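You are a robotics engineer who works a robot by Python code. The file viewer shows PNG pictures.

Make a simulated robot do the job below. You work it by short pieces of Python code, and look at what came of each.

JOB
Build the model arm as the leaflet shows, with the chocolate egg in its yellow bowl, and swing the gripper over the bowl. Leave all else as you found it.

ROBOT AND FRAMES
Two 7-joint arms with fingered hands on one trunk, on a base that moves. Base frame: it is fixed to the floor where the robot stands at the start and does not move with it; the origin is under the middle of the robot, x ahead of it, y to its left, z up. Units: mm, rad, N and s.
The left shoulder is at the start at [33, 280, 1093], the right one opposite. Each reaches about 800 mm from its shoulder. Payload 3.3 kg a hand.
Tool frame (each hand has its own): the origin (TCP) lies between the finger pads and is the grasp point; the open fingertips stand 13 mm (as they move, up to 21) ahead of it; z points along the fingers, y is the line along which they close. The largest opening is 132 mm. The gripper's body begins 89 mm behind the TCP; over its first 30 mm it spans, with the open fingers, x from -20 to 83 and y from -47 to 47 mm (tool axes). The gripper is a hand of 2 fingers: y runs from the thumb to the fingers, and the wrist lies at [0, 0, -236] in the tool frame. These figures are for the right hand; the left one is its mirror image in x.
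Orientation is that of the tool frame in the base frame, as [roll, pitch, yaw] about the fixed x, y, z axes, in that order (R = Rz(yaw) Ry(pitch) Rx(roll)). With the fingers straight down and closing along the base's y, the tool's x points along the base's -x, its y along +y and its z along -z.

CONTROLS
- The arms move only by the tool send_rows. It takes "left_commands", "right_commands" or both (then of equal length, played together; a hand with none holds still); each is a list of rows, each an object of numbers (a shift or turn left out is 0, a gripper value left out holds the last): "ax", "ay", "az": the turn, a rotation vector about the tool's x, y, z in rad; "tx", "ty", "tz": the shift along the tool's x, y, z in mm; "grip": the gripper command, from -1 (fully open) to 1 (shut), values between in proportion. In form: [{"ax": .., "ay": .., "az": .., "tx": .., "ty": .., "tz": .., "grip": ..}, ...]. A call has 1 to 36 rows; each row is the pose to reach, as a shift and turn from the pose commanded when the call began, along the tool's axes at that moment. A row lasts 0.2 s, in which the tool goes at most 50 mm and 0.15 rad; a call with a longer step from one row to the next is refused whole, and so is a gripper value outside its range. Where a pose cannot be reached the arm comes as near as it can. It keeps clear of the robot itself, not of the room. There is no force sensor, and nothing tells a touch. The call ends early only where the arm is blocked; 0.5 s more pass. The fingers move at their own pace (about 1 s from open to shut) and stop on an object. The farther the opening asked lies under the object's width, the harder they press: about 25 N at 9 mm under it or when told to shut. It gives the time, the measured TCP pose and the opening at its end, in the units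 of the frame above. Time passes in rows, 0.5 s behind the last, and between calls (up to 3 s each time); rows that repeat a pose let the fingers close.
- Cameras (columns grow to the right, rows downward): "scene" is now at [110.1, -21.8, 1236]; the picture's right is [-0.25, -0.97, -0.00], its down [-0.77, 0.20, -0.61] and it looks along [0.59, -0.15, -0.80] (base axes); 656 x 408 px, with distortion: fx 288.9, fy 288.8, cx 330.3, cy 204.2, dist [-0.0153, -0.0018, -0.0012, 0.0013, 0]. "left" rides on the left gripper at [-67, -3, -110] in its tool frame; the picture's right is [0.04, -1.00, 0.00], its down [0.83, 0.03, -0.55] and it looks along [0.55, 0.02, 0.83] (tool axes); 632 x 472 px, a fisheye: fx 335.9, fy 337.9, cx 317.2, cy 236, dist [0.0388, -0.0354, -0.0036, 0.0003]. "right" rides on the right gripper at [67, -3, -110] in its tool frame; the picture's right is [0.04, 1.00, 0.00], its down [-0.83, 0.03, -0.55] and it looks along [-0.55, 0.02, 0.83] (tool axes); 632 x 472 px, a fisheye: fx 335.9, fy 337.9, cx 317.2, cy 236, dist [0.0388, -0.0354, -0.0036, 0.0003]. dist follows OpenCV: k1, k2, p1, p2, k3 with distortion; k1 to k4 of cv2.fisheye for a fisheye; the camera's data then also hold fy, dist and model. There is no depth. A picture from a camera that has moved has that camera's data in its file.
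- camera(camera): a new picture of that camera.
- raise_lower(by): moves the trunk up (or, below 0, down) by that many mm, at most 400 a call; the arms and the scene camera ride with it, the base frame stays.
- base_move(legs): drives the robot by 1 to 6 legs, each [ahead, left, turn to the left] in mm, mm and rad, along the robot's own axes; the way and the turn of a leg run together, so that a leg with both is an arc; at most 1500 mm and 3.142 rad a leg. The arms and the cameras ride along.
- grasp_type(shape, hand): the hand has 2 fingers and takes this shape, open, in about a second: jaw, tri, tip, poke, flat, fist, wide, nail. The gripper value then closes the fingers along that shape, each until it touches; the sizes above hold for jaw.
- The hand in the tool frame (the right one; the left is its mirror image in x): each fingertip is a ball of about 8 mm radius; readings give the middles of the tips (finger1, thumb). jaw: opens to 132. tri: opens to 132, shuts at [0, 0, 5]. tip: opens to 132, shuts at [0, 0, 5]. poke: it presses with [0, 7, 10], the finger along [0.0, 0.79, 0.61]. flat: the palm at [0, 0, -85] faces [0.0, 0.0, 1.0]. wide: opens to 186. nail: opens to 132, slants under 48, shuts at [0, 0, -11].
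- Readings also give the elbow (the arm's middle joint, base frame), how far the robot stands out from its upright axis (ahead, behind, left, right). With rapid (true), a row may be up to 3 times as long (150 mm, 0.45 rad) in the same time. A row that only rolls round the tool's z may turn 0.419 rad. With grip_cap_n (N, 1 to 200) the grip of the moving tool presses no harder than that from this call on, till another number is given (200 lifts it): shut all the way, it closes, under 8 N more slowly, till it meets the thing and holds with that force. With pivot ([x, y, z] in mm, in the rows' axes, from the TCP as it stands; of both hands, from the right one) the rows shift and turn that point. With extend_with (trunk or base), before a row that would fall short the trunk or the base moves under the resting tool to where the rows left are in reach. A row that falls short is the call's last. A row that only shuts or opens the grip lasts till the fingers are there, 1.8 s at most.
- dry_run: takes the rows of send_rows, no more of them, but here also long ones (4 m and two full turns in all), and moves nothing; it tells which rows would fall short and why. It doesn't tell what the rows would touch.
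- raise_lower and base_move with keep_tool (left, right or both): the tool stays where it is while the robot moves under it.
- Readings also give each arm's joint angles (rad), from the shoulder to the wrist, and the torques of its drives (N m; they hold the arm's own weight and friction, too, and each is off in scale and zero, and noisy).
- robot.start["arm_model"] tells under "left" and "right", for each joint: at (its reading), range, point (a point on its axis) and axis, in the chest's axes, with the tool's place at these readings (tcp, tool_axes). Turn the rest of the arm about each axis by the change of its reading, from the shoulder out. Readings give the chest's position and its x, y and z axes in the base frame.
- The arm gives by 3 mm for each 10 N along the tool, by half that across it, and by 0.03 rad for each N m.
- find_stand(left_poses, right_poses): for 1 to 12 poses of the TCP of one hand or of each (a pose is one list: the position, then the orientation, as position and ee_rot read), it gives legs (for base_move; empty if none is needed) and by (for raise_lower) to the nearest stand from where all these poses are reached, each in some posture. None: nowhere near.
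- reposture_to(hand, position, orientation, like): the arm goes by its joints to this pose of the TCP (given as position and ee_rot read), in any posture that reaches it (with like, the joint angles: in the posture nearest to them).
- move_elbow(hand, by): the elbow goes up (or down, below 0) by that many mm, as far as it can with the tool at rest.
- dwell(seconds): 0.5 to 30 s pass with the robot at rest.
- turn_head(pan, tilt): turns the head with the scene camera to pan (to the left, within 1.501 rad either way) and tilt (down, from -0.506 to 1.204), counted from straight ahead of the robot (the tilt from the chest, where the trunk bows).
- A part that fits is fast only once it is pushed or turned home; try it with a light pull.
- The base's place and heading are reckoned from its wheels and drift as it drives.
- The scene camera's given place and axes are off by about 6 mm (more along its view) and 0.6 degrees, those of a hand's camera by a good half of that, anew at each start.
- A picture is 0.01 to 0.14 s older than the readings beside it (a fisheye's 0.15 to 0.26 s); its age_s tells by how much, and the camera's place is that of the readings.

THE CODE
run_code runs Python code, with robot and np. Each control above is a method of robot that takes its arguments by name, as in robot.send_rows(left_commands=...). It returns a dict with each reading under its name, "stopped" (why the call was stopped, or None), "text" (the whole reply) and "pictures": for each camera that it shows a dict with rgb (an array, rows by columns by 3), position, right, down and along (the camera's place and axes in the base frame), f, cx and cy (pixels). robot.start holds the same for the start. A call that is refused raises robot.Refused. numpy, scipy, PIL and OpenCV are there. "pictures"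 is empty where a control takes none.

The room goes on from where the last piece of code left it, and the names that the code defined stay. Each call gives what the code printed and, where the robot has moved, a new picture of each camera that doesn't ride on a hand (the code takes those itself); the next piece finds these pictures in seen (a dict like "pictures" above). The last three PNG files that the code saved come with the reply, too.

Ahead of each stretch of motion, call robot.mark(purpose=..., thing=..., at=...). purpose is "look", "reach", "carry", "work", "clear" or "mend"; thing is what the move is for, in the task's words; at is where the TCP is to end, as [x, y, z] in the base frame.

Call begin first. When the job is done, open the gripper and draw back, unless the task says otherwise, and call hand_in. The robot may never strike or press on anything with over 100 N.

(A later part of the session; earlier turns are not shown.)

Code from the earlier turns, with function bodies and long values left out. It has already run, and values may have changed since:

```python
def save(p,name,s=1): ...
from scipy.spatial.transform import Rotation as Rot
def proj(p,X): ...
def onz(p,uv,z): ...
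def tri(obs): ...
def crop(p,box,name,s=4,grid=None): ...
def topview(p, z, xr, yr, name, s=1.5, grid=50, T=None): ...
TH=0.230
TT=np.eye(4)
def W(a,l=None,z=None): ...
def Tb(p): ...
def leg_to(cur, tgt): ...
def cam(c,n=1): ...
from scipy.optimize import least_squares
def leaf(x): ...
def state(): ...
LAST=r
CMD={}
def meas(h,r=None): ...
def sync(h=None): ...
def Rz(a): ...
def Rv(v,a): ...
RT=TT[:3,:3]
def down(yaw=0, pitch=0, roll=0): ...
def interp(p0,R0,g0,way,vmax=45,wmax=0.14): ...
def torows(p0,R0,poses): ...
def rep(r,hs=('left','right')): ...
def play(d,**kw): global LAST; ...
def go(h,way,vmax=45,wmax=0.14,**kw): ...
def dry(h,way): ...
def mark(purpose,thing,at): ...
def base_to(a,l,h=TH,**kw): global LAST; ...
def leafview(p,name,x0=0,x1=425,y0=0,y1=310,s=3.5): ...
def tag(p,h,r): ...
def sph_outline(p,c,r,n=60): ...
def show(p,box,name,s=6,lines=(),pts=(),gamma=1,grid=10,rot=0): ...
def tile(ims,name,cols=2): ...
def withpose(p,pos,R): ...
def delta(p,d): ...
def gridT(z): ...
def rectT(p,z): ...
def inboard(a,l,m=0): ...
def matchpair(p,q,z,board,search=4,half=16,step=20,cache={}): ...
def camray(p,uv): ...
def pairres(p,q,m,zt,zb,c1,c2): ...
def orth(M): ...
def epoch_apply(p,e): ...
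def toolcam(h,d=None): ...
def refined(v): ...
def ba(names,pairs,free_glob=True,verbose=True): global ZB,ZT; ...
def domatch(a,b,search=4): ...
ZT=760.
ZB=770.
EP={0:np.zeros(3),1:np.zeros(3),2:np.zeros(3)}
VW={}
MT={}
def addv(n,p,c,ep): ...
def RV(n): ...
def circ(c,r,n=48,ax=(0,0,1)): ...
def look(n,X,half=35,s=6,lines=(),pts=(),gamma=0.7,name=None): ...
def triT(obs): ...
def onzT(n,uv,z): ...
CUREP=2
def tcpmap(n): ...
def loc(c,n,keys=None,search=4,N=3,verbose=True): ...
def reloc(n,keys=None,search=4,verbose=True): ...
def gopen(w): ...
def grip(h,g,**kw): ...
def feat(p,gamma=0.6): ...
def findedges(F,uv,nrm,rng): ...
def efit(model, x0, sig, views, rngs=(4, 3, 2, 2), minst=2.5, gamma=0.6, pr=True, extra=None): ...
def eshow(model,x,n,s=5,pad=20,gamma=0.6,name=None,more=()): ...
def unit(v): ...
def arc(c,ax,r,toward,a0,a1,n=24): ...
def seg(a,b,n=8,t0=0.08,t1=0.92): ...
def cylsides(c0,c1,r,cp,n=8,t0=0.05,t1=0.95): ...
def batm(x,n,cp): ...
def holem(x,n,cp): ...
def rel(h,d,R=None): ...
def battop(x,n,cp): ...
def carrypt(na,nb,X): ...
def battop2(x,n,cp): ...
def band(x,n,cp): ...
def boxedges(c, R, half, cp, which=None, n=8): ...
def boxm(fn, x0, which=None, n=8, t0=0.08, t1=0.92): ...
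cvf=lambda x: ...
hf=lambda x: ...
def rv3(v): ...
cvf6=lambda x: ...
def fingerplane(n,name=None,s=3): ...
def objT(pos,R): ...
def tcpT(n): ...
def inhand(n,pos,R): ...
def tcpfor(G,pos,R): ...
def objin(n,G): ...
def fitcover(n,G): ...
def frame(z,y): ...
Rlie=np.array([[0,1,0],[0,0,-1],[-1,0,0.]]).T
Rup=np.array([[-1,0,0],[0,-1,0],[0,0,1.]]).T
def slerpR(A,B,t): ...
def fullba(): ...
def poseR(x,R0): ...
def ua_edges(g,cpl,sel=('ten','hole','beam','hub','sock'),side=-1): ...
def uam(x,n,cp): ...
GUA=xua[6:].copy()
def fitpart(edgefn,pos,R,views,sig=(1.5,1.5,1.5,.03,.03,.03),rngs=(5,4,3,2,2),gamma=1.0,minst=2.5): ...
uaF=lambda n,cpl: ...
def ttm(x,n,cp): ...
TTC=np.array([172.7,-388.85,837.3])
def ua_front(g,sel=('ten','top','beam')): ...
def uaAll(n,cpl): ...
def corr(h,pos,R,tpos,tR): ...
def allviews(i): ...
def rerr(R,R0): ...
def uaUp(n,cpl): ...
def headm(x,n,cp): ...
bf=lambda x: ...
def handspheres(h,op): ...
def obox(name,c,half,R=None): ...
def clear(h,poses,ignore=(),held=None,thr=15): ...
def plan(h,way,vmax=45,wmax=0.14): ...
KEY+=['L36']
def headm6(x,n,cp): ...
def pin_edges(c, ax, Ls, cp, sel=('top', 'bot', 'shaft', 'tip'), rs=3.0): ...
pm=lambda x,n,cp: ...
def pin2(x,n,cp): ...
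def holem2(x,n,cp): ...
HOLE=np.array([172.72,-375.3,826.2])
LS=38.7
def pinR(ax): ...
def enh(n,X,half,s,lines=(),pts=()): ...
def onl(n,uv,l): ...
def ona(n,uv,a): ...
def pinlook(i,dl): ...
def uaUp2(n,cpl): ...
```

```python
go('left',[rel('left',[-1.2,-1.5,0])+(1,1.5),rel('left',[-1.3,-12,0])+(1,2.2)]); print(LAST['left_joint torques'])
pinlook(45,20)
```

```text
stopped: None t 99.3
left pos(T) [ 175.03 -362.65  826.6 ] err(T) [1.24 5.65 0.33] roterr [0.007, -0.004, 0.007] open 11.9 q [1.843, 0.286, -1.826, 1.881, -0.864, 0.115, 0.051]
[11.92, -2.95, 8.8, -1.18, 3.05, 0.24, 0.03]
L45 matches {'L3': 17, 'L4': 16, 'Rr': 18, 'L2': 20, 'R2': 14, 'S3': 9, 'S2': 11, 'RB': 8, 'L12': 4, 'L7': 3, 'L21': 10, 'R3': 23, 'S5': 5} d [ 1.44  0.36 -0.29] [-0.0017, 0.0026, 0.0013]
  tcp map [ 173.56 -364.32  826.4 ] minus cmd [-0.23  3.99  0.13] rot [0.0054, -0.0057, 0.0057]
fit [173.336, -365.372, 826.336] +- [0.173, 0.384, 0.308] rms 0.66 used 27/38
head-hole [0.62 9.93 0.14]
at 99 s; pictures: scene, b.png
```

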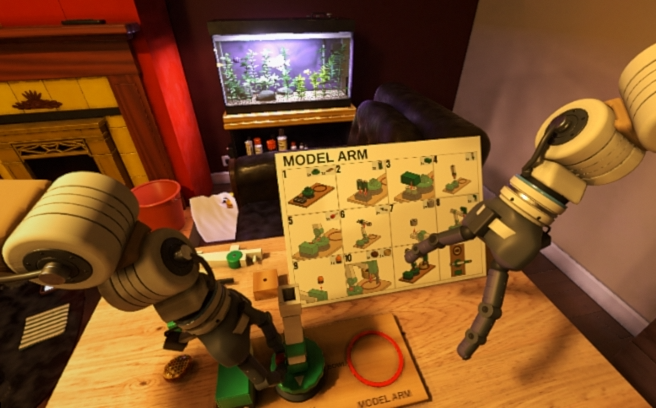

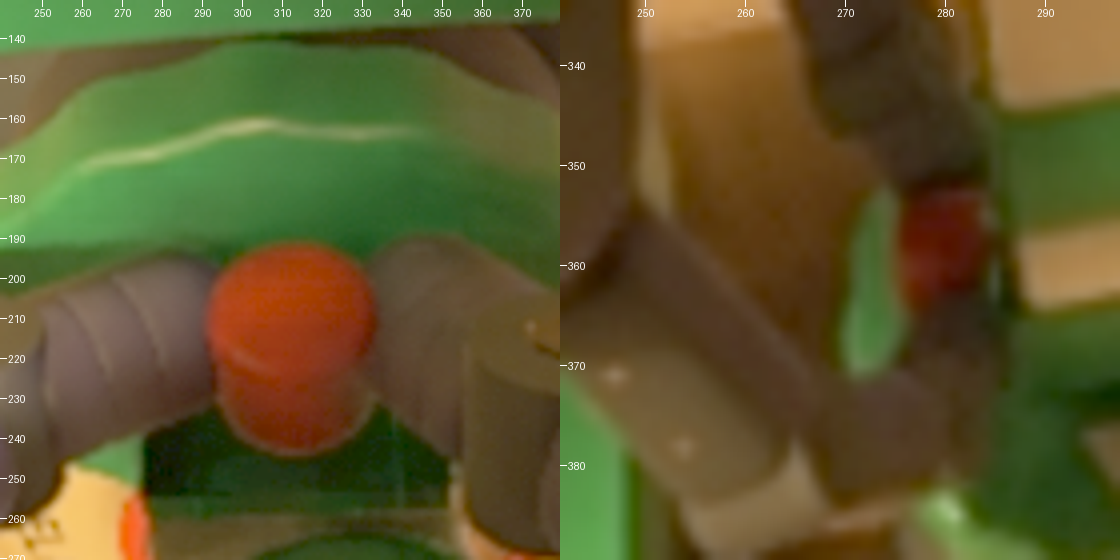

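```python
pc=Tb(CMD['left'][0]);Rc=CMD['left'][1];print(pc)
g1=gopen(27);g2=gopen(1)
way=[(W(pc+[0,4.5,0.5]),Rc,g1,5),(W(pc+[0,5,0.7]),Rc,g1,5),(W(pc+[0,5.5,1.2]),Rc,g1,5),(W(173.8,-341,829.5),Rc,g1,8),(W(177,-340,829.5),Rc,g2,5),(W(180,-340,829.5),Rc,g2,5),(W(180,-341,829.5),Rc,g2,5),(W(180,-346,829.5),Rc,g2,3)]
clear('left',plan('left',way),thr=10)
go('left',way)
p=loc('left','L46');VW['L46']['skip']=True; loc('scene','Sx46',keys=['S3','S5','L3','R3'],verbose=False);VW['Sx46']['skip']=True
tile([look('L46',HOLE+[0,20,0],70,4,gamma=.45),look('Sx46',HOLE+[0,25,0],28,10,gamma=.55)],'b.png',2)
```

```text
[ 173.79 -368.31  826.27]
rows 11 {'cover': (6.6, 7, 'finger'), 'turntable': (-0.2, 0, 'finger'), 'socket': (2.4, 0, 'finger'), 'upper': (8.6, 2, 'finger'), 'hub': (8.0, 0, 'finger')}
stopped: None t 102.0
left pos(T) [ 181.21 -344.59  829.6 ] err(T) [1.21 1.41 0.1 ] roterr [0.003, -0.0, -0.001] open 0.0 q [1.847, 0.354, -1.829, 1.895, -0.867, 0.141, -0.002]
L46 matches {'L3': 17, 'L4': 18, 'Rr': 22, 'L2': 18, 'R2': 14, 'S3': 12, 'S2': 11, 'RB': 11, 'L12': 7, 'L7': 3, 'L21': 15, 'R3': 22, 'S5': 5, 'L36': 4} d [0.8  0.78 0.84] [0.0007, 0.0041, 0.0008]
  tcp map [ 179.78 -345.68  828.88] minus cmd [-0.22  0.32 -0.62] rot [0.0028, -0.0037, 0.0031]
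at 102 s; pictures: scene, b.png
```

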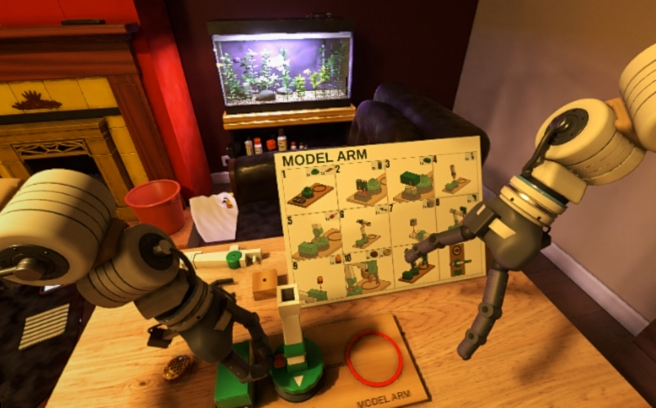

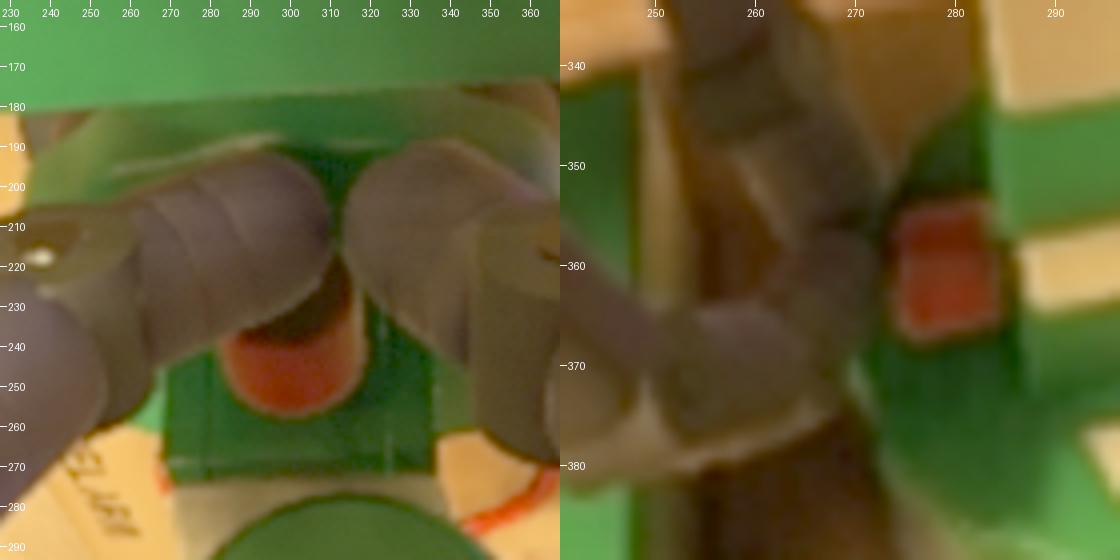

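```python
go('left',[(W(180,-355,829.2),Rc,g2,2)]); print(LAST['left_joint torques'])
p=loc('left','L47');VW['L47']['skip']=True; loc('scene','Sx47',keys=['S3','S5','L3','R3'],verbose=False);VW['Sx47']['skip']=True
loc('right','R47',keys=['R3','L3','L2','S5','L7'],verbose=False); VW['R47']['skip']=True
def pm4(x,n,cp):
    ax=np.array([0,1.,0])
    if n[0]=='L': return pin_edges(x,ax,LS,cp,('bot',))
    return [arc(x-ax*7.4,ax,7.2,cp-x,-35,35,6)]+cylsides(x-ax*6.5,x+ax*6.5,7.78,cp,6,.1,.9)
for i,d in((46,9.9),(47,8)): print(efit(pm4,HOLE+[0,d,0],[.3,2,.3],['L%d'%i,'Sx%d'%i],rngs=(3,2,2),minst=1.5)-HOLE)
tile([look('L47',HOLE+[0,20,0],70,4,gamma=.45),look('Sx47',HOLE+[0,25,0],28,10,gamma=.55),look('R44',HOLE+[0,-27,0],28,10,gamma=.5),look('R47',HOLE+[0,-27,0],28,10,gamma=.5)],'b.png',2)
```

```text
stopped: None t 103.3
left pos(T) [ 179.7 -350.6  828.3] err(T) [-0.3  4.4 -0.9] roterr [0.008, 0.001, 0.002] open 0.0 q [1.843, 0.326, -1.824, 1.878, -0.873, 0.14, 0.009]
[12.63, -1.95, 8.69, -1.47, 2.63, 0.03, 0.17]
L47 matches {'L3': 17, 'L4': 17, 'Rr': 20, 'L2': 18, 'R2': 14, 'S3': 9, 'S2': 11, 'RB': 8, 'L12': 4, 'L21': 11, 'R3': 20, 'S5': 5} d [ 0.5   0.84 -0.02] [-0.0008, 0.0026, 0.0016]
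  tcp map [ 179.64 -351.64  828.64] minus cmd [-0.36  3.36 -0.56] rot [0.0065, -0.0027, 0.0029]
fit [172.697, -365.325, 826.259] +- [0.183, 0.529, 0.245] rms 0.71 used 27/30
[-0.02  9.98  0.06]
fit [172.57, -368.137, 826.478] +- [0.189, 0.409, 0.215] rms 0.72 used 30/30
[-0.15  7.16  0.28]
at 104 s; pictures: scene, b.png
```

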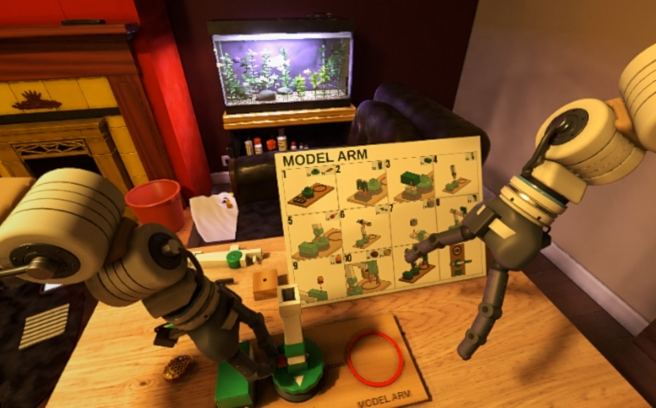

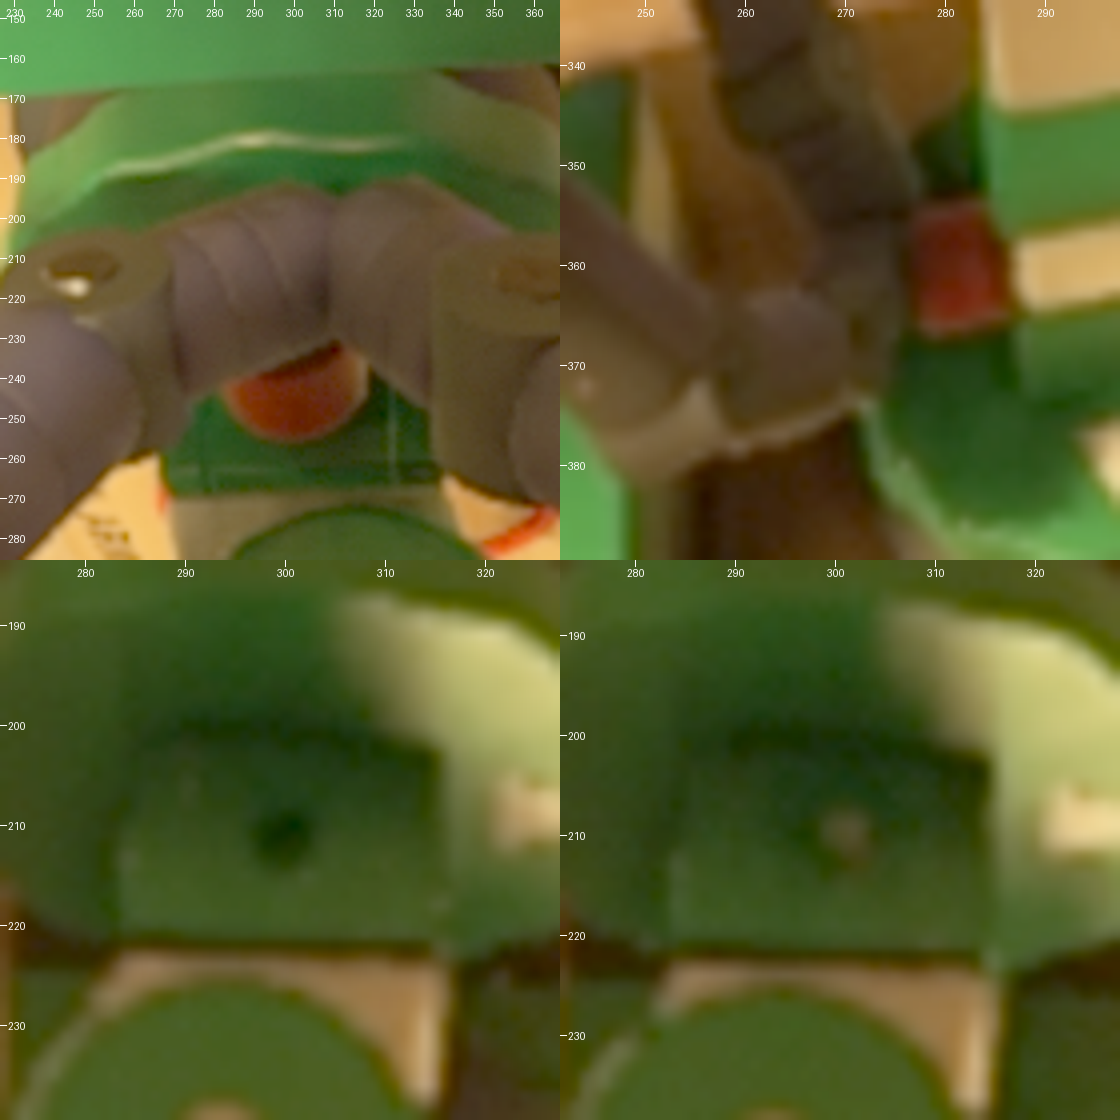

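```python
go('left',[(W(180,-357.3,829.0),Rc,g2,1.5)]); print(LAST['left_joint torques'])
p=loc('left','L48');VW['L48']['skip']=True; loc('scene','Sx48',keys=['S3','S5','L3','R3'],verbose=False);VW['Sx48']['skip']=True
print(efit(pm4,HOLE+[0,7.2,0],[.3,2,.3],['L48','Sx48'],rngs=(3,2,2),minst=1.5)-HOLE)
tile([topview(RV(n),787,(410,510),(-350,-130),None,3.6,10,TT) for n in ['L36','L28','RB','Rr']],'a.png',2)
tile([look('L36',(455,-270,780),75,4.5,gamma=1.1),look('L36',(450,-180,780),55,6,gamma=1.1),look('L28',(455,-200,780),80,4.2,gamma=1.1),look('RB',(455,-240,780),70,4.8,gamma=1.1)],'b.png')
```

```text
stopped: None t 104.4
left pos(T) [ 179.63 -350.89  828.3 ] err(T) [-0.37  6.41 -0.7 ] roterr [0.007, 0.004, 0.001] open 0.0 q [1.843, 0.325, -1.824, 1.874, -0.874, 0.143, 0.01]
[12.46, -2.61, 9.58, -1.54, 3.5, -0.02, 0.12]
L48 matches {'L3': 18, 'L4': 18, 'Rr': 20, 'L2': 19, 'R2': 14, 'S3': 9, 'S2': 12, 'RB': 8, 'L12': 4, 'L21': 11, 'R3': 20, 'S5': 5} d [0.45 0.51 0.54] [-0.0003, 0.0028, 0.0014]
  tcp map [ 179.62 -352.28  827.94] minus cmd [-0.38  5.02 -1.06] rot [0.007, 0.0007, 0.0033]
fit [172.544, -368.423, 826.418] +- [0.186, 0.443, 0.226] rms 0.67 used 28/30
[-0.18  6.88  0.22]
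at 104 s; pictures: scene, a.png, b.png
```

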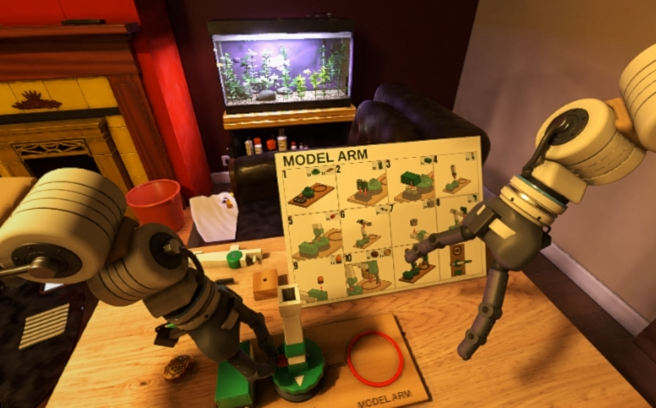

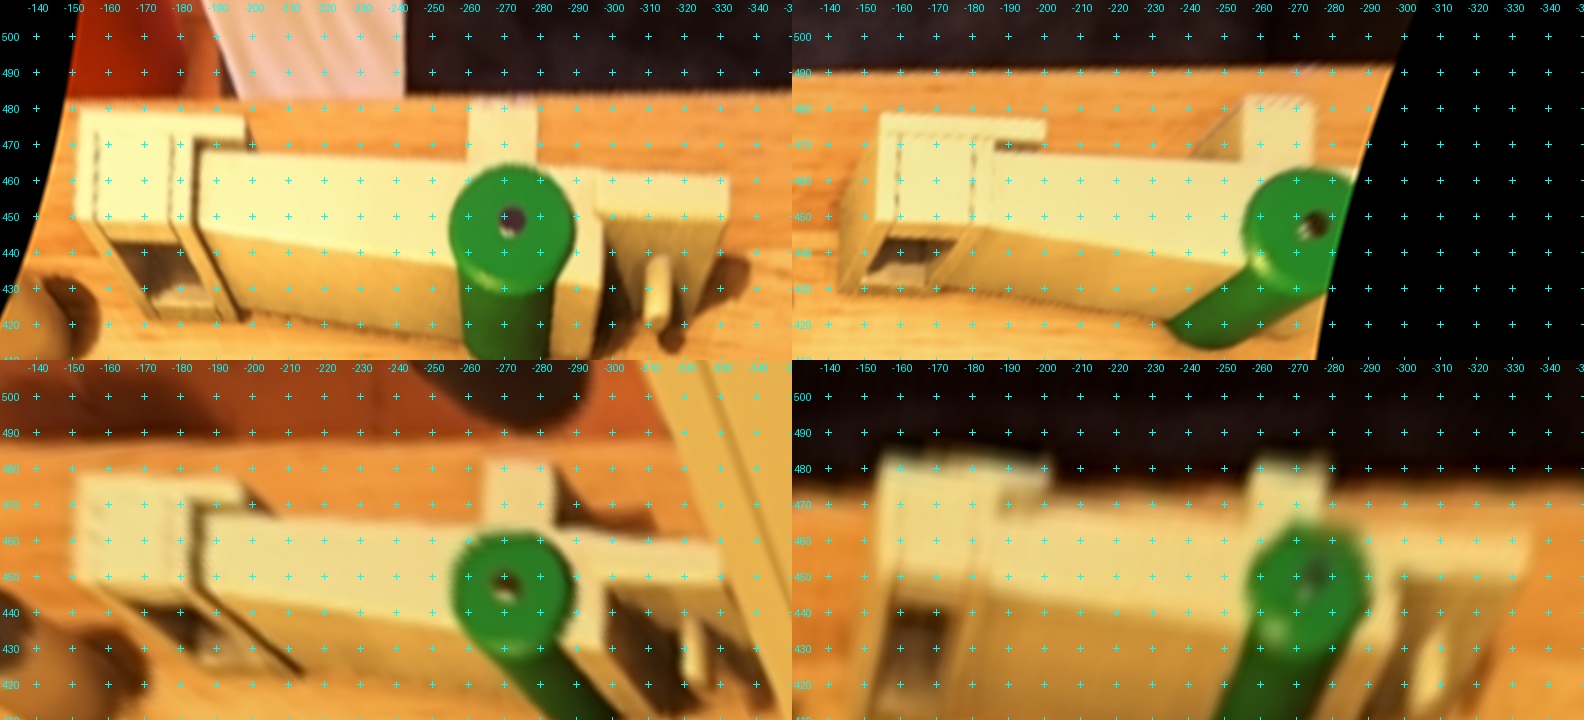

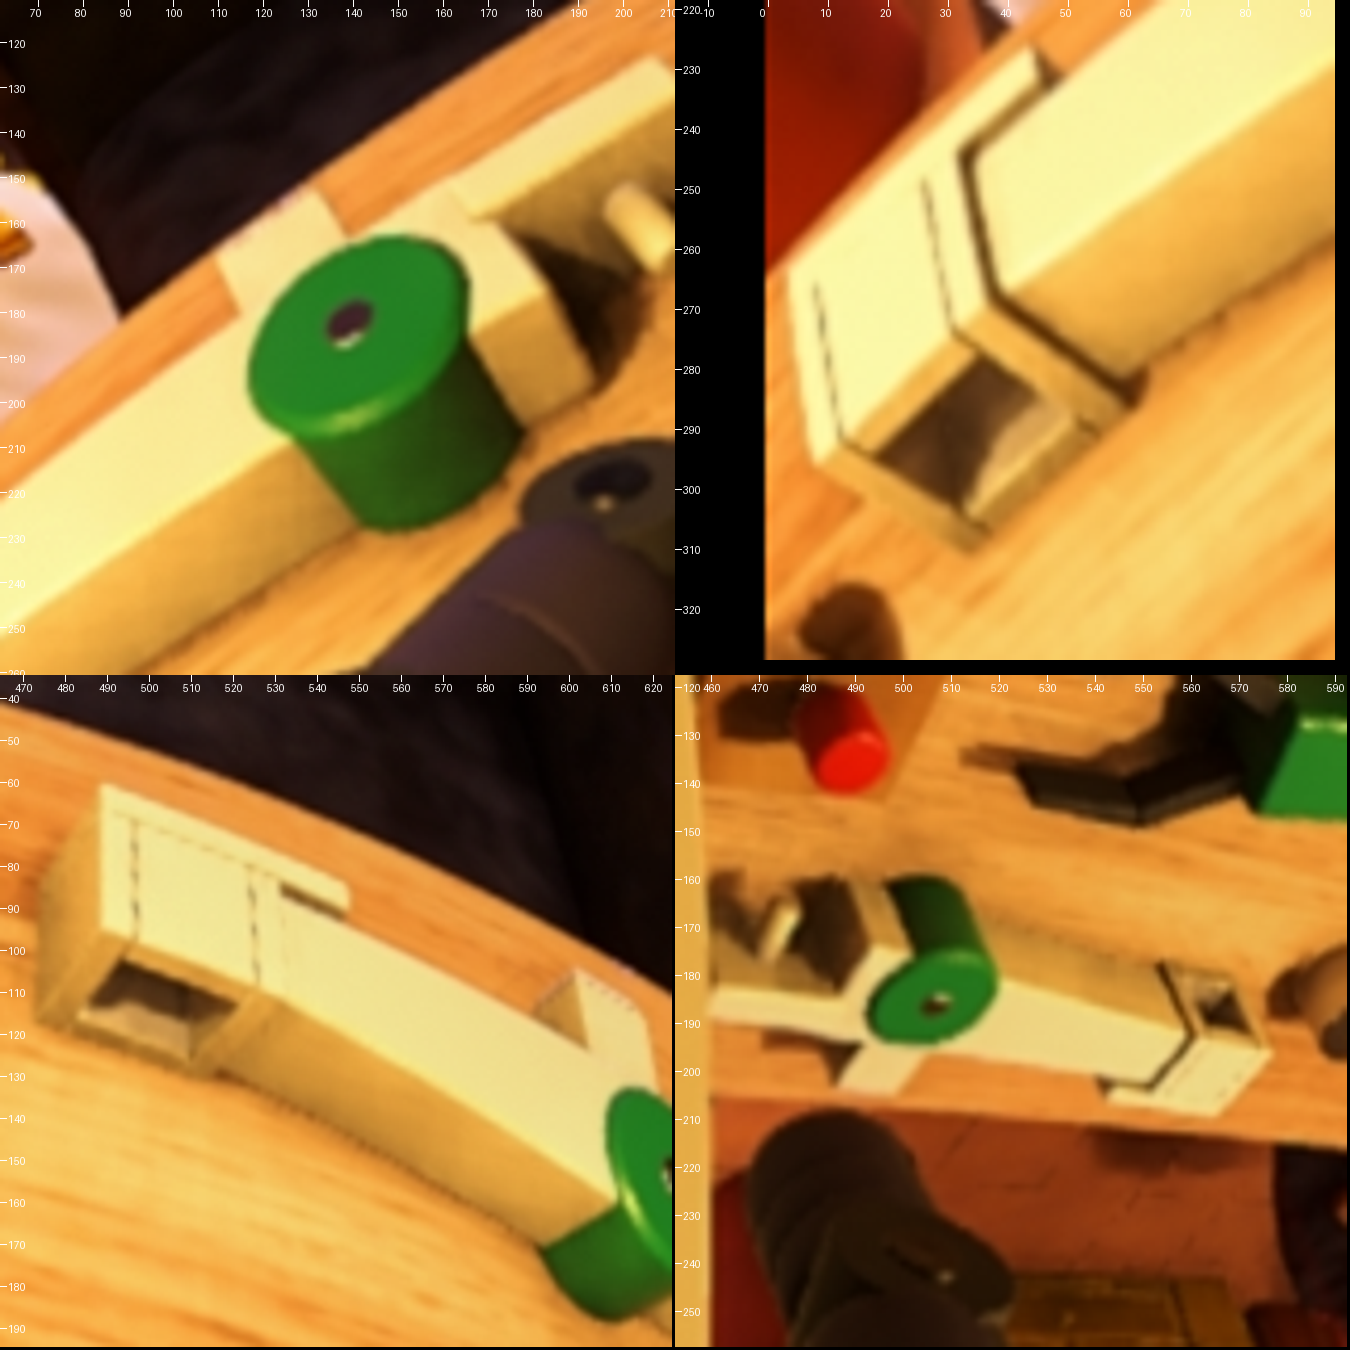

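```python
AM=robot.start['arm_model']
def fk_chest(h,q):
    m=AM[h];T=np.eye(4)
    for i in range(7):
        Rj=Rv(m['axis'][i],q[i]-m['at'][i]);pt=np.array(m['point'][i]);Tj=np.eye(4);Tj[:3,:3]=Rj;Tj[:3,3]=pt-Rj@pt;T=T@Tj
        if i==2: el=T[:3,:3]@m['point'][3]+T[:3,3]
    return T[:3,:3]@m['tcp']+T[:3,3],T[:3,:3]@orth(np.array(m['tool_axes']).T),el
def chestT(base=None):
    c=np.array(LAST['chest position']);Rc_=orth(np.array(LAST['chest axes']).T)
    if base is not None:
        b=LAST['robot x, y, heading'];D=Rz(TH+base[2]-b[2]);c=W(base[0],base[1],0)+D@(c-[b[0],b[1],0]);Rc_=D@Rc_
        if len(base)>3: c=c+[0,0,base[3]]
    return c,Rc_
def ik(h,p,R,q0,base=None):
    c,Rc_=chestT(base);pl=(p-c)@Rc_;Rl_=Rc_.T@R;rg=np.array(AM[h]['range']);q0=np.clip(q0,rg[:,0]+.02,rg[:,1]-.02)
    def f(q):
        a,b,_=fk_chest(h,q);return np.r_[a-pl,300*Rot.from_matrix(b@Rl_.T).as_rotvec(),1.0*(q-q0)]
    s=least_squares(f,q0,bounds=(rg[:,0]+.01,rg[:,1]-.01));e=np.linalg.norm(s.fun[:6])
    return s.x,e,Tb(c+Rc_@fk_chest(h,s.x)[2])
def ikpath(h,way,base=None,q0=None,start=None):
    q=np.array(q0 if q0 is not None else LAST[h+'_joint angles']);p0,R0=start or CMD[h]
    for w in way:
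        worst=0
        for p,R,g in interp(p0,R0,0,[w[:2]],60,.25):
            q,e,el=ik(h,p,R,q,base);worst=max(worst,e)
        print(Tb(w[0]).round(0),'q',q.round(2),'err %.1f/%.1f'%(e,worst),'elbow',el.round(0));p0,R0=w[:2]
    return q
def dry_at(h,base,way):
    b=LAST['robot x, y, heading'];D=Rz(b[2]-TH-base[2])
    return dry(h,[(np.array([b[0],b[1],0])+D@(w[0]-W(base[0],base[1],0)),D@w[1]) for w in way])
fy=np.radians(-2.3)   # yaw of the lying forearm
Rfl=Rz(-fy)@Rlie if False else Rz(np.radians(2.3)*-1)@Rlie
def fa_grasp(th):
    z=Rfl@np.array([-np.sin(th),np.cos(th),0]); y=Rfl@Rv([0,1,0],0.05)@[0,0,1]
    return frame(z,y)
FO=np.array([464.2,-272,775.5]);UTOP=np.array([172.8+19.9,-388.6,839.2+108])
for th,base in [(20,(-200,-371,np.radians(-35))),(30,(-195,-371,np.radians(-30)))]:
    Rg_=fa_grasp(np.radians(th));zg=(RT.T@Rg_)[:,2];gp=np.array([452,-240,775.5])-2*zg
    Tt=np.eye(4);Tt[:3,:3]=Rg_;Tt[:3,3]=W(gp);G0=np.linalg.inv(Tt)@objT(FO,Rfl)
    pf,Rf=tcpfor(G0,UTOP,Rup);print('final',Tb(pf),(RT.T@Rf).round(2).tolist())
    q=ikpath('left',[(W(300,-240,880),Rg_),(W(gp-zg*60),Rg_),(W(gp),Rg_)],base)
    dry_at('left',base,[(W(300,-240,880),Rg_),(W(gp-zg*60),Rg_),(W(gp),Rg_)])
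    q=ikpath('left',[(W(300,-240,900),Rg_),(W(220,-300,990),slerpR(Rg_,Rf,.6)),(pf+[0,0,35],Rf),(pf,Rf)])
    dry('left',[(W(300,-240,900),Rg_),(W(220,-300,990),slerpR(Rg_,Rf,.6)),(pf+[0,0,35],Rf),(pf,Rf)])
```

```text
final [ 160.53 -386.72  960.67] [[0.94, -0.04, 0.34], [0.34, -0.02, -0.94], [0.05, 1.0, -0.0]]
[ 300. -240.  880.] q [ 2.13  1.43 -1.78  2.11 -1.44  0.3  -0.31] err 0.0/0.0 elbow [ 206.   38. 1122.]
[ 453. -219.  834.] q [ 1.95  1.08 -2.01  1.14 -1.27  0.48 -0.95] err 0.0/0.0 elbow [ 259.  -47. 1133.]
[ 452. -239.  777.] q [ 1.78  1.05 -1.99  1.15 -1.1   0.44 -0.87] err 0.0/0.0 elbow [ 266.  -58. 1107.]
every row is in reach
left fingertips at the last pose, as now bent (base frame): [[530.0, -102.0, 772.0], [537.0, -95.0, 773.0]]
[ 300. -240.  900.] q [ 2.07  0.3  -2.05  1.3  -1.01  0.68 -0.51] err 0.0/0.0 elbow [ 115.  -26. 1204.]
[ 220. -300.  990.] q [ 1.55  0.86 -1.34  1.83 -0.67  0.58  0.66] err 0.0/0.0 elbow [  62.  113. 1083.]
[ 161. -387.  996.] q [ 0.97  0.79 -1.29  2.38 -0.04 -0.31  1.04] err 0.0/0.0 elbow [ 32.  99. 963.]
[ 161. -387.  961.] q [ 0.87  0.79 -1.32  2.32  0.02 -0.24  0.91] err 0.0/0.0 elbow [ 18.  98. 944.]
every row is in reach
left fingertips at the last pose, as now bent (base frame): [[539.0, -610.0, 966.0], [539.0, -609.0, 956.0]]
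final [ 160.22 -386.87  960.67] [[0.87, -0.04, 0.5], [0.5, -0.02, -0.87], [0.04, 1.0, -0.0]]
[ 300. -240.  880.] q [ 2.07  1.43 -1.82  2.05 -1.21  0.35 -0.41] err 0.0/0.0 elbow [ 176.   71. 1117.]
[ 453. -209.  829.] q [ 1.9   1.01 -2.09  1.04 -1.06  0.71 -0.96] err 0.0/0.0 elbow [ 244.  -27. 1127.]
[ 452. -239.  777.] q [ 1.72  0.97 -2.02  1.05 -0.91  0.64 -0.87] err 0.0/0.0 elbow [ 251.  -41. 1099.]
every row is in reach
left fingertips at the last pose, as now bent (base frame): [[575.0, -137.0, 772.0], [583.0, -130.0, 774.0]]
[ 300. -240.  900.] q [ 2.    0.44 -1.98  1.35 -0.91  0.68 -0.53] err 0.0/0.0 elbow [ 110.   13. 1183.]
[ 220. -300.  990.] q [ 1.48  0.97 -1.4   2.   -0.44  0.39  0.71] err 0.0/0.0 elbow [  37.  136. 1071.]
[ 160. -387.  996.] q [ 0.91  0.72 -1.39  2.48  0.2  -0.61  0.81] err 0.0/0.0 elbow [ 32.  81. 941.]
[ 160. -387.  961.] q [ 0.79  0.72 -1.42  2.42  0.27 -0.5   0.68] err 0.0/0.0 elbow [ 12.  81. 920.]
every row is in reach
left fingertips at the last pose, as now bent (base frame): [[539.0, -610.0, 966.0], [539.0, -609.0, 956.0]]
at 104 s; pictures: scene
```

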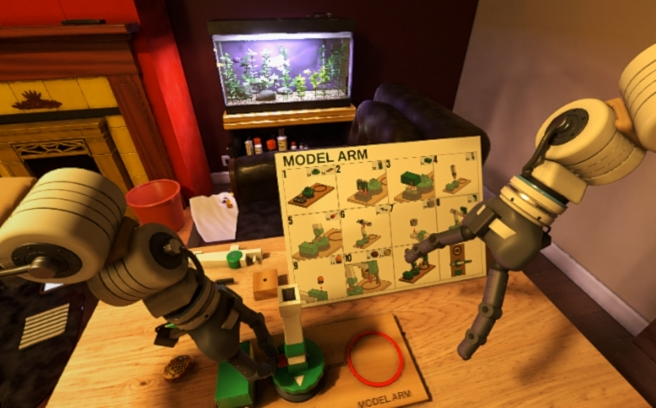

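```python
th=np.radians(15)
Rg_=fa_grasp(th);zg=(RT.T@Rg_)[:,2];gp=np.array([452,-240,775.5])-2*zg
Tt=np.eye(4);Tt[:3,:3]=Rg_;Tt[:3,3]=W(gp);G0=np.linalg.inv(Tt)@objT(FO,Rfl)
pf,Rf=tcpfor(G0,UTOP,Rup)
for d in (-18,-22,-26):
    base=(-185,-371,np.radians(d));print(d)
    q=ikpath('left',[(W(330,-240,880),Rg_),(W(gp-zg*60),Rg_),(W(gp),Rg_)],base)
    dry_at('left',base,[(W(330,-240,880),Rg_),(W(gp-zg*60),Rg_),(W(gp),Rg_)])
    q=ikpath('left',[(W(330,-240,900),Rg_),(W(220,-300,990),slerpR(Rg_,Rf,.6)),(pf+[0,0,35],Rf),(pf,Rf)],base,q,(W(gp),Rg_))
q=ikpath('left',[(W(300,-240,900),Rg_),(W(220,-300,990),slerpR(Rg_,Rf,.6)),(pf+[0,0,35],Rf),(pf,Rf)])
tile([show(RV('R3'),(440,0,632,300),None,3,gamma=.6),show(RV('L4'),(270,180,520,380),None,3,gamma=.6)],'a.png')
print([onl('R3',u,-371-105) for u in [(526,113),(610,137),(487,165)]])
```

```text
-18
[ 330. -240.  880.] q [ 2.11  0.75 -2.02  1.64 -1.18  0.44 -0.41] err 0.0/0.0 elbow [ 192.   -7. 1189.]
[ 453. -224.  835.] q [ 1.9   0.35 -2.47  0.72 -0.9   0.95 -0.73] err 0.0/0.0 elbow [ 224. -118. 1147.]
[ 452. -239.  777.] q [ 1.76  0.32 -2.43  0.65 -0.82  0.88 -0.69] err 0.0/0.0 elbow [ 228. -130. 1108.]
every row is in reach
left fingertips at the last pose, as now bent (base frame): [[669.0, -232.0, 772.0], [678.0, -227.0, 774.0]]
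[ 330. -240.  900.] q [ 2.25  0.7  -2.2   1.65 -1.06  0.54 -0.36] err 0.0/0.0 elbow [ 182.  -12. 1219.]
[ 220. -300.  990.] q [ 2.02  1.37 -1.88  2.16 -0.49  0.59  0.8 ] err 0.0/0.0 elbow [ 100.  129. 1118.]
[ 161. -387.  996.] q [ 0.45  1.12 -0.87  2.5   0.03 -0.15  0.92] err 27.5/27.5 elbow [ 83. 106. 967.]
[ 161. -387.  961.] q [ 0.23  1.06 -0.76  2.5   0.01 -0.15  0.78] err 11.4/11.4 elbow [ 56. 105. 940.]
-22
[ 330. -240.  880.] q [ 2.13  0.88 -2.    1.74 -1.23  0.39 -0.38] err 0.0/0.0 elbow [ 205.    2. 1182.]
[ 453. -224.  835.] q [ 1.94  0.53 -2.33  0.88 -1.04  0.77 -0.8 ] err 0.0/0.0 elbow [ 239.  -98. 1155.]
[ 452. -239.  777.] q [ 1.79  0.5  -2.28  0.84 -0.94  0.7  -0.75] err 0.0/0.0 elbow [ 245. -108. 1119.]
every row is in reach
left fingertips at the last pose, as now bent (base frame): [[637.0, -200.0, 772.0], [646.0, -195.0, 774.0]]
[ 330. -240.  900.] q [ 2.23  0.86 -2.08  1.74 -1.2   0.46 -0.36] err 0.0/0.0 elbow [ 198.   -0. 1201.]
[ 220. -300.  990.] q [ 2.05  1.51 -1.86  2.23 -0.56  0.58  0.8 ] err 0.0/0.0 elbow [ 103.  130. 1105.]
[ 161. -387.  996.] q [ 0.16  1.14 -0.6   2.5   0.02 -0.07  0.87] err 40.6/40.6 elbow [ 84. 103. 961.]
[ 161. -387.  961.] q [-0.03  1.05 -0.53  2.5   0.   -0.08  0.72] err 23.3/23.3 elbow [ 55. 103. 937.]
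-26
[ 330. -240.  880.] q [ 2.15  1.02 -1.97  1.84 -1.29  0.35 -0.35] err 0.0/0.0 elbow [ 216.    9. 1172.]
[ 453. -224.  835.] q [ 1.97  0.71 -2.22  1.02 -1.13  0.63 -0.82] err 0.0/0.0 elbow [ 252.  -78. 1156.]
[ 452. -239.  777.] q [ 1.82  0.68 -2.18  1.   -1.01  0.56 -0.77] err 0.0/0.0 elbow [ 259.  -88. 1122.]
every row is in reach
left fingertips at the last pose, as now bent (base frame): [[603.0, -171.0, 772.0], [611.0, -165.0, 773.0]]
[ 330. -240.  900.] q [ 2.22  1.   -2.    1.83 -1.31  0.4  -0.35] err 0.0/0.0 elbow [ 212.    7. 1184.]
[ 220. -300.  990.] q [ 2.13  1.65 -1.88  2.3  -0.65  0.58  0.8 ] err 0.0/0.0 elbow [ 105.  128. 1088.]
[ 161. -387.  996.] q [-0.16  1.12 -0.33  2.5   0.02  0.01  0.82] err 52.6/52.6 elbow [ 82. 101. 958.]
[ 161. -387.  961.] q [-0.28  1.03 -0.32  2.5   0.    0.    0.67] err 34.0/34.0 elbow [ 52. 100. 936.]
[ 300. -240.  900.] q [ 2.1   0.22 -2.09  1.26 -1.05  0.69 -0.51] err 0.0/0.0 elbow [ 115.  -49. 1212.]
[ 220. -300.  990.] q [ 1.58  0.79 -1.33  1.73 -0.8   0.67  0.6 ] err 0.0/0.0 elbow [  76.   98. 1090.]
[ 161. -387.  996.] q [ 0.96  0.79 -1.2   2.32 -0.15 -0.16  1.09] err 0.0/0.0 elbow [ 31. 100. 963.]
[ 161. -387.  961.] q [ 0.87  0.79 -1.24  2.26 -0.1  -0.1   0.97] err 0.0/0.0 elbow [ 18.  99. 946.]
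[array([ -81.79, -476.  ,  723.85]), array([-243.85, -476.  ,  724.62]), array([   1.08, -476.  ,  811.51])]
at 104 s; pictures: scene, a.png
```

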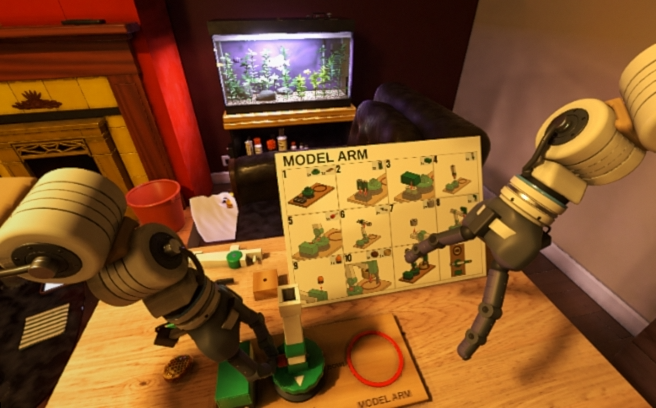

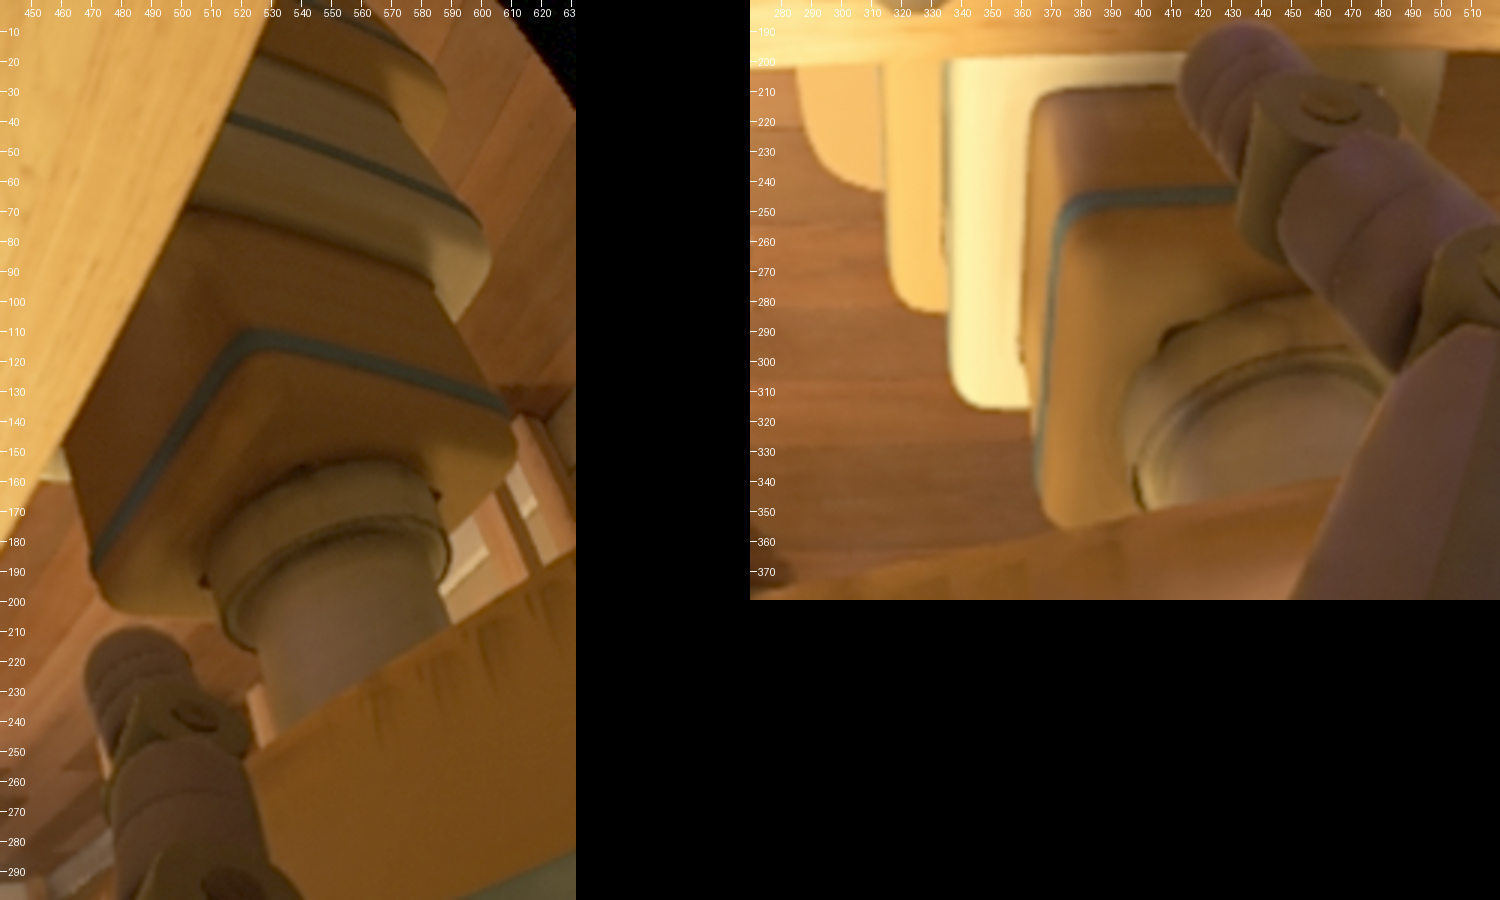

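```python
mark('clear','red pin',W(180,-335,875))
way=[(W(180,-343,830),Rc,g2,6),(W(181,-335,862),Rc,gopen(10),16),(W(225,-295,885),slerpR(Rc,Rg_,.4),gopen(35),35),(W(335,-235,875),Rg_,gopen(54),40)]
clear('left',plan('left',way),thr=15)
go('left',way)
loc('scene','S7',keys=['S3','S5','L3','R3'],verbose=False); loc('right','R5',keys=['R3','L3','L2','S5','L7'],verbose=False)
mark('reach','forearm',W(gp))
base_to(-185,-371,TH+np.radians(-18),keep_tool='left')
print(LAST['text'])
```

```text
rows 12 {'cover': (9.4, 2, 'finger'), 'turntable': (2.4, 0, 'finger'), 'socket': (11.9, 0, 'finger'), 'upper': (14.0, 0, 'finger')}
stopped: None t 107.7
left pos(T) [ 334.91 -235.14  874.5 ] err(T) [-0.09 -0.14 -0.5 ] roterr [0.001, 0.004, -0.002] open 53.0 q [2.023, 0.136, -2.182, 1.03, -1.023, 0.775, -0.628]
base None [-179.92 -368.38    0.  ] -0.091
t: 110.7
left_position: [674.3, -423.6, 874.3]
left_ee_rot: [-3.12, -0.262, -1.443]
left_opening: 53.0
left_shape: jaw
left_fingertips: [[0.1, 33.6, 5.4], [-0.1, -35.2, 5.0]]
left_joint angles: [2.152, 0.759, -2.108, 1.663, -1.108, 0.45, -0.41]
left_joint torques: [12.48, -2.79, 5.67, -2.31, 0.24, 0.19, 0.05]
left_elbow: [476.8, -229.2, 1195.4]
right_position: [524.9, -908.3, 934.8]
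right_ee_rot: [3.135, 0.525, -1.66]
right_opening: 132.1
right_shape: jaw
right_fingertips: [[0.6, 74.2, 4.7], [0.1, -74.4, 4.3]]
right_joint angles: [2.346, 0.97, -2.063, 2.129, -0.915, 0.578, -0.23]
right_joint torques: [9.97, -4.2, 5.62, -3.57, 0.66, 0.01, -0.1]
right_elbow: [336.7, -1188.9, 1203.7]
trunk travel left (down, up): [-377.0, 384.0]
robot x, y, heading: [201.8, -667.7, -0.091]
stands out: [517.0, 293.0, 538.0, 577.0]
chest position: [218.3, -672.2, 1094.3]
chest axes: [[0.9939, -0.0883, -0.0663], [0.0885, 0.9961, 0.0002], [0.066, -0.006, 0.9978]]
head pan, tilt: [-0.199, 0.62]
at 111 s; pictures: scene
```

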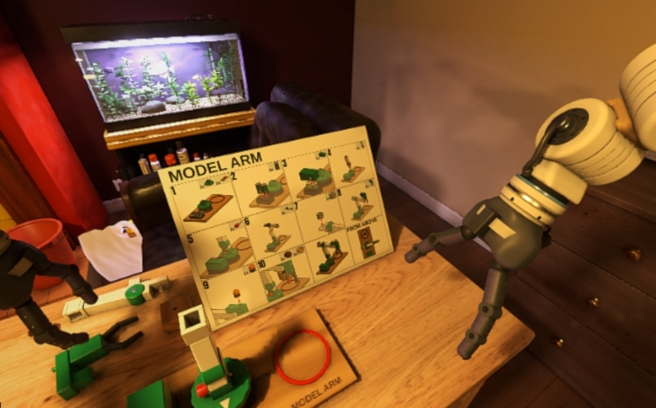

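```python
lib6=r'''
def newepoch(tagn,cams=('left','right','scene'),search=8):
    global CUREP
    CUREP=max(EP)+1; EP[CUREP]=EP[CUREP-1].copy(); ns=[]
    for c in cams:
        n={'left':'L','right':'R','scene':'S'}[c]+tagn; p=cam(c,3); addv(n,p,c,CUREP); ns.append(n)
        if c in CMD: VW[n]['cmd']=CMD[c]; VW[n]['meas']=meas(c)
    for s in (search,3):
        prs=[]
        for n in ns:
            for k in KEY:
                if domatch(k,n,s)>=3: prs.append((k,n))
        P={k:RV(k) for k in KEY};pre={k:(camray(VW[k[0]]['p'],MT[k][:,0:2]),camray(VW[k[1]]['p'],MT[k][:,2:4])) for k in prs}
        def fun(x):
            EP[CUREP]=x[:3].copy()
            for i,n in enumerate(ns): VW[n]['d']=x[3+6*i:9+6*i].copy(); P[n]=RV(n)
            r=np.concatenate([pairres(P[k[0]],P[k[1]],MT[k],ZT,ZB,*pre[k]) for k in prs])
            r=np.sign(r)*np.sqrt(4.5*np.log1p(r**2/4.5))*0.6
            return np.r_[r,x[:3]/[10,10,.02],(x[3:].reshape(-1,6)/np.array([.9]*3+[.002]*3)).ravel()]
        f=least_squares(fun,np.r_[EP[CUREP],np.concatenate([VW[n]['d'] for n in ns])],x_scale='jac');fun(f.x)
    print('epoch',CUREP,np.round(EP[CUREP],4).tolist(),{n:sum(len(MT[k]) for k in prs if k[1]==n) for n in ns},[VW[n]['d'][:3] for n in ns])
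def toC(p,R):
    e=EP[CUREP];D=Rz(e[2]);c=W(0,-300,0)
    return c+D.T@(np.array(p)-[e[0],e[1],0]-c),D.T@R
def toM(p,R):
    e=EP[CUREP];D=Rz(e[2]);c=W(0,-300,0)
    return c+D@(np.array(p)-c)+[e[0],e[1],0],D@R
def corr(h,pos,R,tpos,tR):
    D=objT(tpos,tR)@np.linalg.inv(objT(pos,R)); p,Rm=toM(*CMD[h])
    return toC(D[:3,:3]@p+D[:3,3],D[:3,:3]@Rm)
def reloc(n,keys=None,search=4,verbose=True):
    ks=[k for k in (keys or KEY) if k!=n]
    for k in ks: domatch(k,n,search)
    prs=[(k,n) for k in ks if len(MT[(k,n)])>=3]
    if prs: ba([n],prs,False,False)
    if verbose:
        print(n,'matches',sum(len(MT[k]) for k in prs),'d',np.round(VW[n]['d'][:3],2),np.round(VW[n]['d'][3:],4).tolist())
        if 'cmd' in VW[n]:
            t,R=tcpmap(n); cm=toM(*VW[n]['cmd'])
            print('  tcp map',Tb(t),'minus cmd',(t-cm[0])@RT,'rot',np.round(Rot.from_matrix(R@cm[1].T).as_rotvec()@RT,4).tolist())
    return RV(n)
'''
exec(lib6); open('lib6.py','w').write(lib6)
KEY+=['L40']; VW['L40']['skip']=False
newepoch('50')
save(RV('L50'),'b.png',2)
way=[(*toC(W(gp-zg*62),Rg_),gopen(54),35)]
clear('left',plan('left',way+[(*toC(W(gp),Rg_),gopen(50),20)]),thr=20)
go('left',way)
p=loc('left','L51'); save(p,'a.png',2)
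```

```text
epoch 3 [0.1258, 0.3037, 0.009] {'L50': 179, 'R50': 280, 'S50': 418} [array([-0.21,  0.37,  1.41]), array([-0.61,  0.52,  0.29]), array([-0.67,  0.58, -0.53])]
rows 8 {'table': (2.7, 7, 'finger'), 'gripper': (-6.4, 7, 'finger'), 'forearm': (-12.9, 7, 'finger')}
stopped: None t 112.0
left pos(T) [ 452.87 -225.69  835.3 ] err(T) [-0.27  2.09 -2.02] roterr [-0.001, 0.005, -0.006] open 53.0 q [1.899, 0.361, -2.417, 0.707, -0.986, 0.927, -0.806]
L51 matches 53 d [ 1.66 -0.09  0.41] [-0.0002, -0.0007, 0.0004]
  tcp map [ 451.5  -223.3   835.54] minus cmd [-1.16  0.15 -1.78] rot [-0.0032, 0.0053, -0.0064]
at 112 s; pictures: scene, b.png, a.png
```

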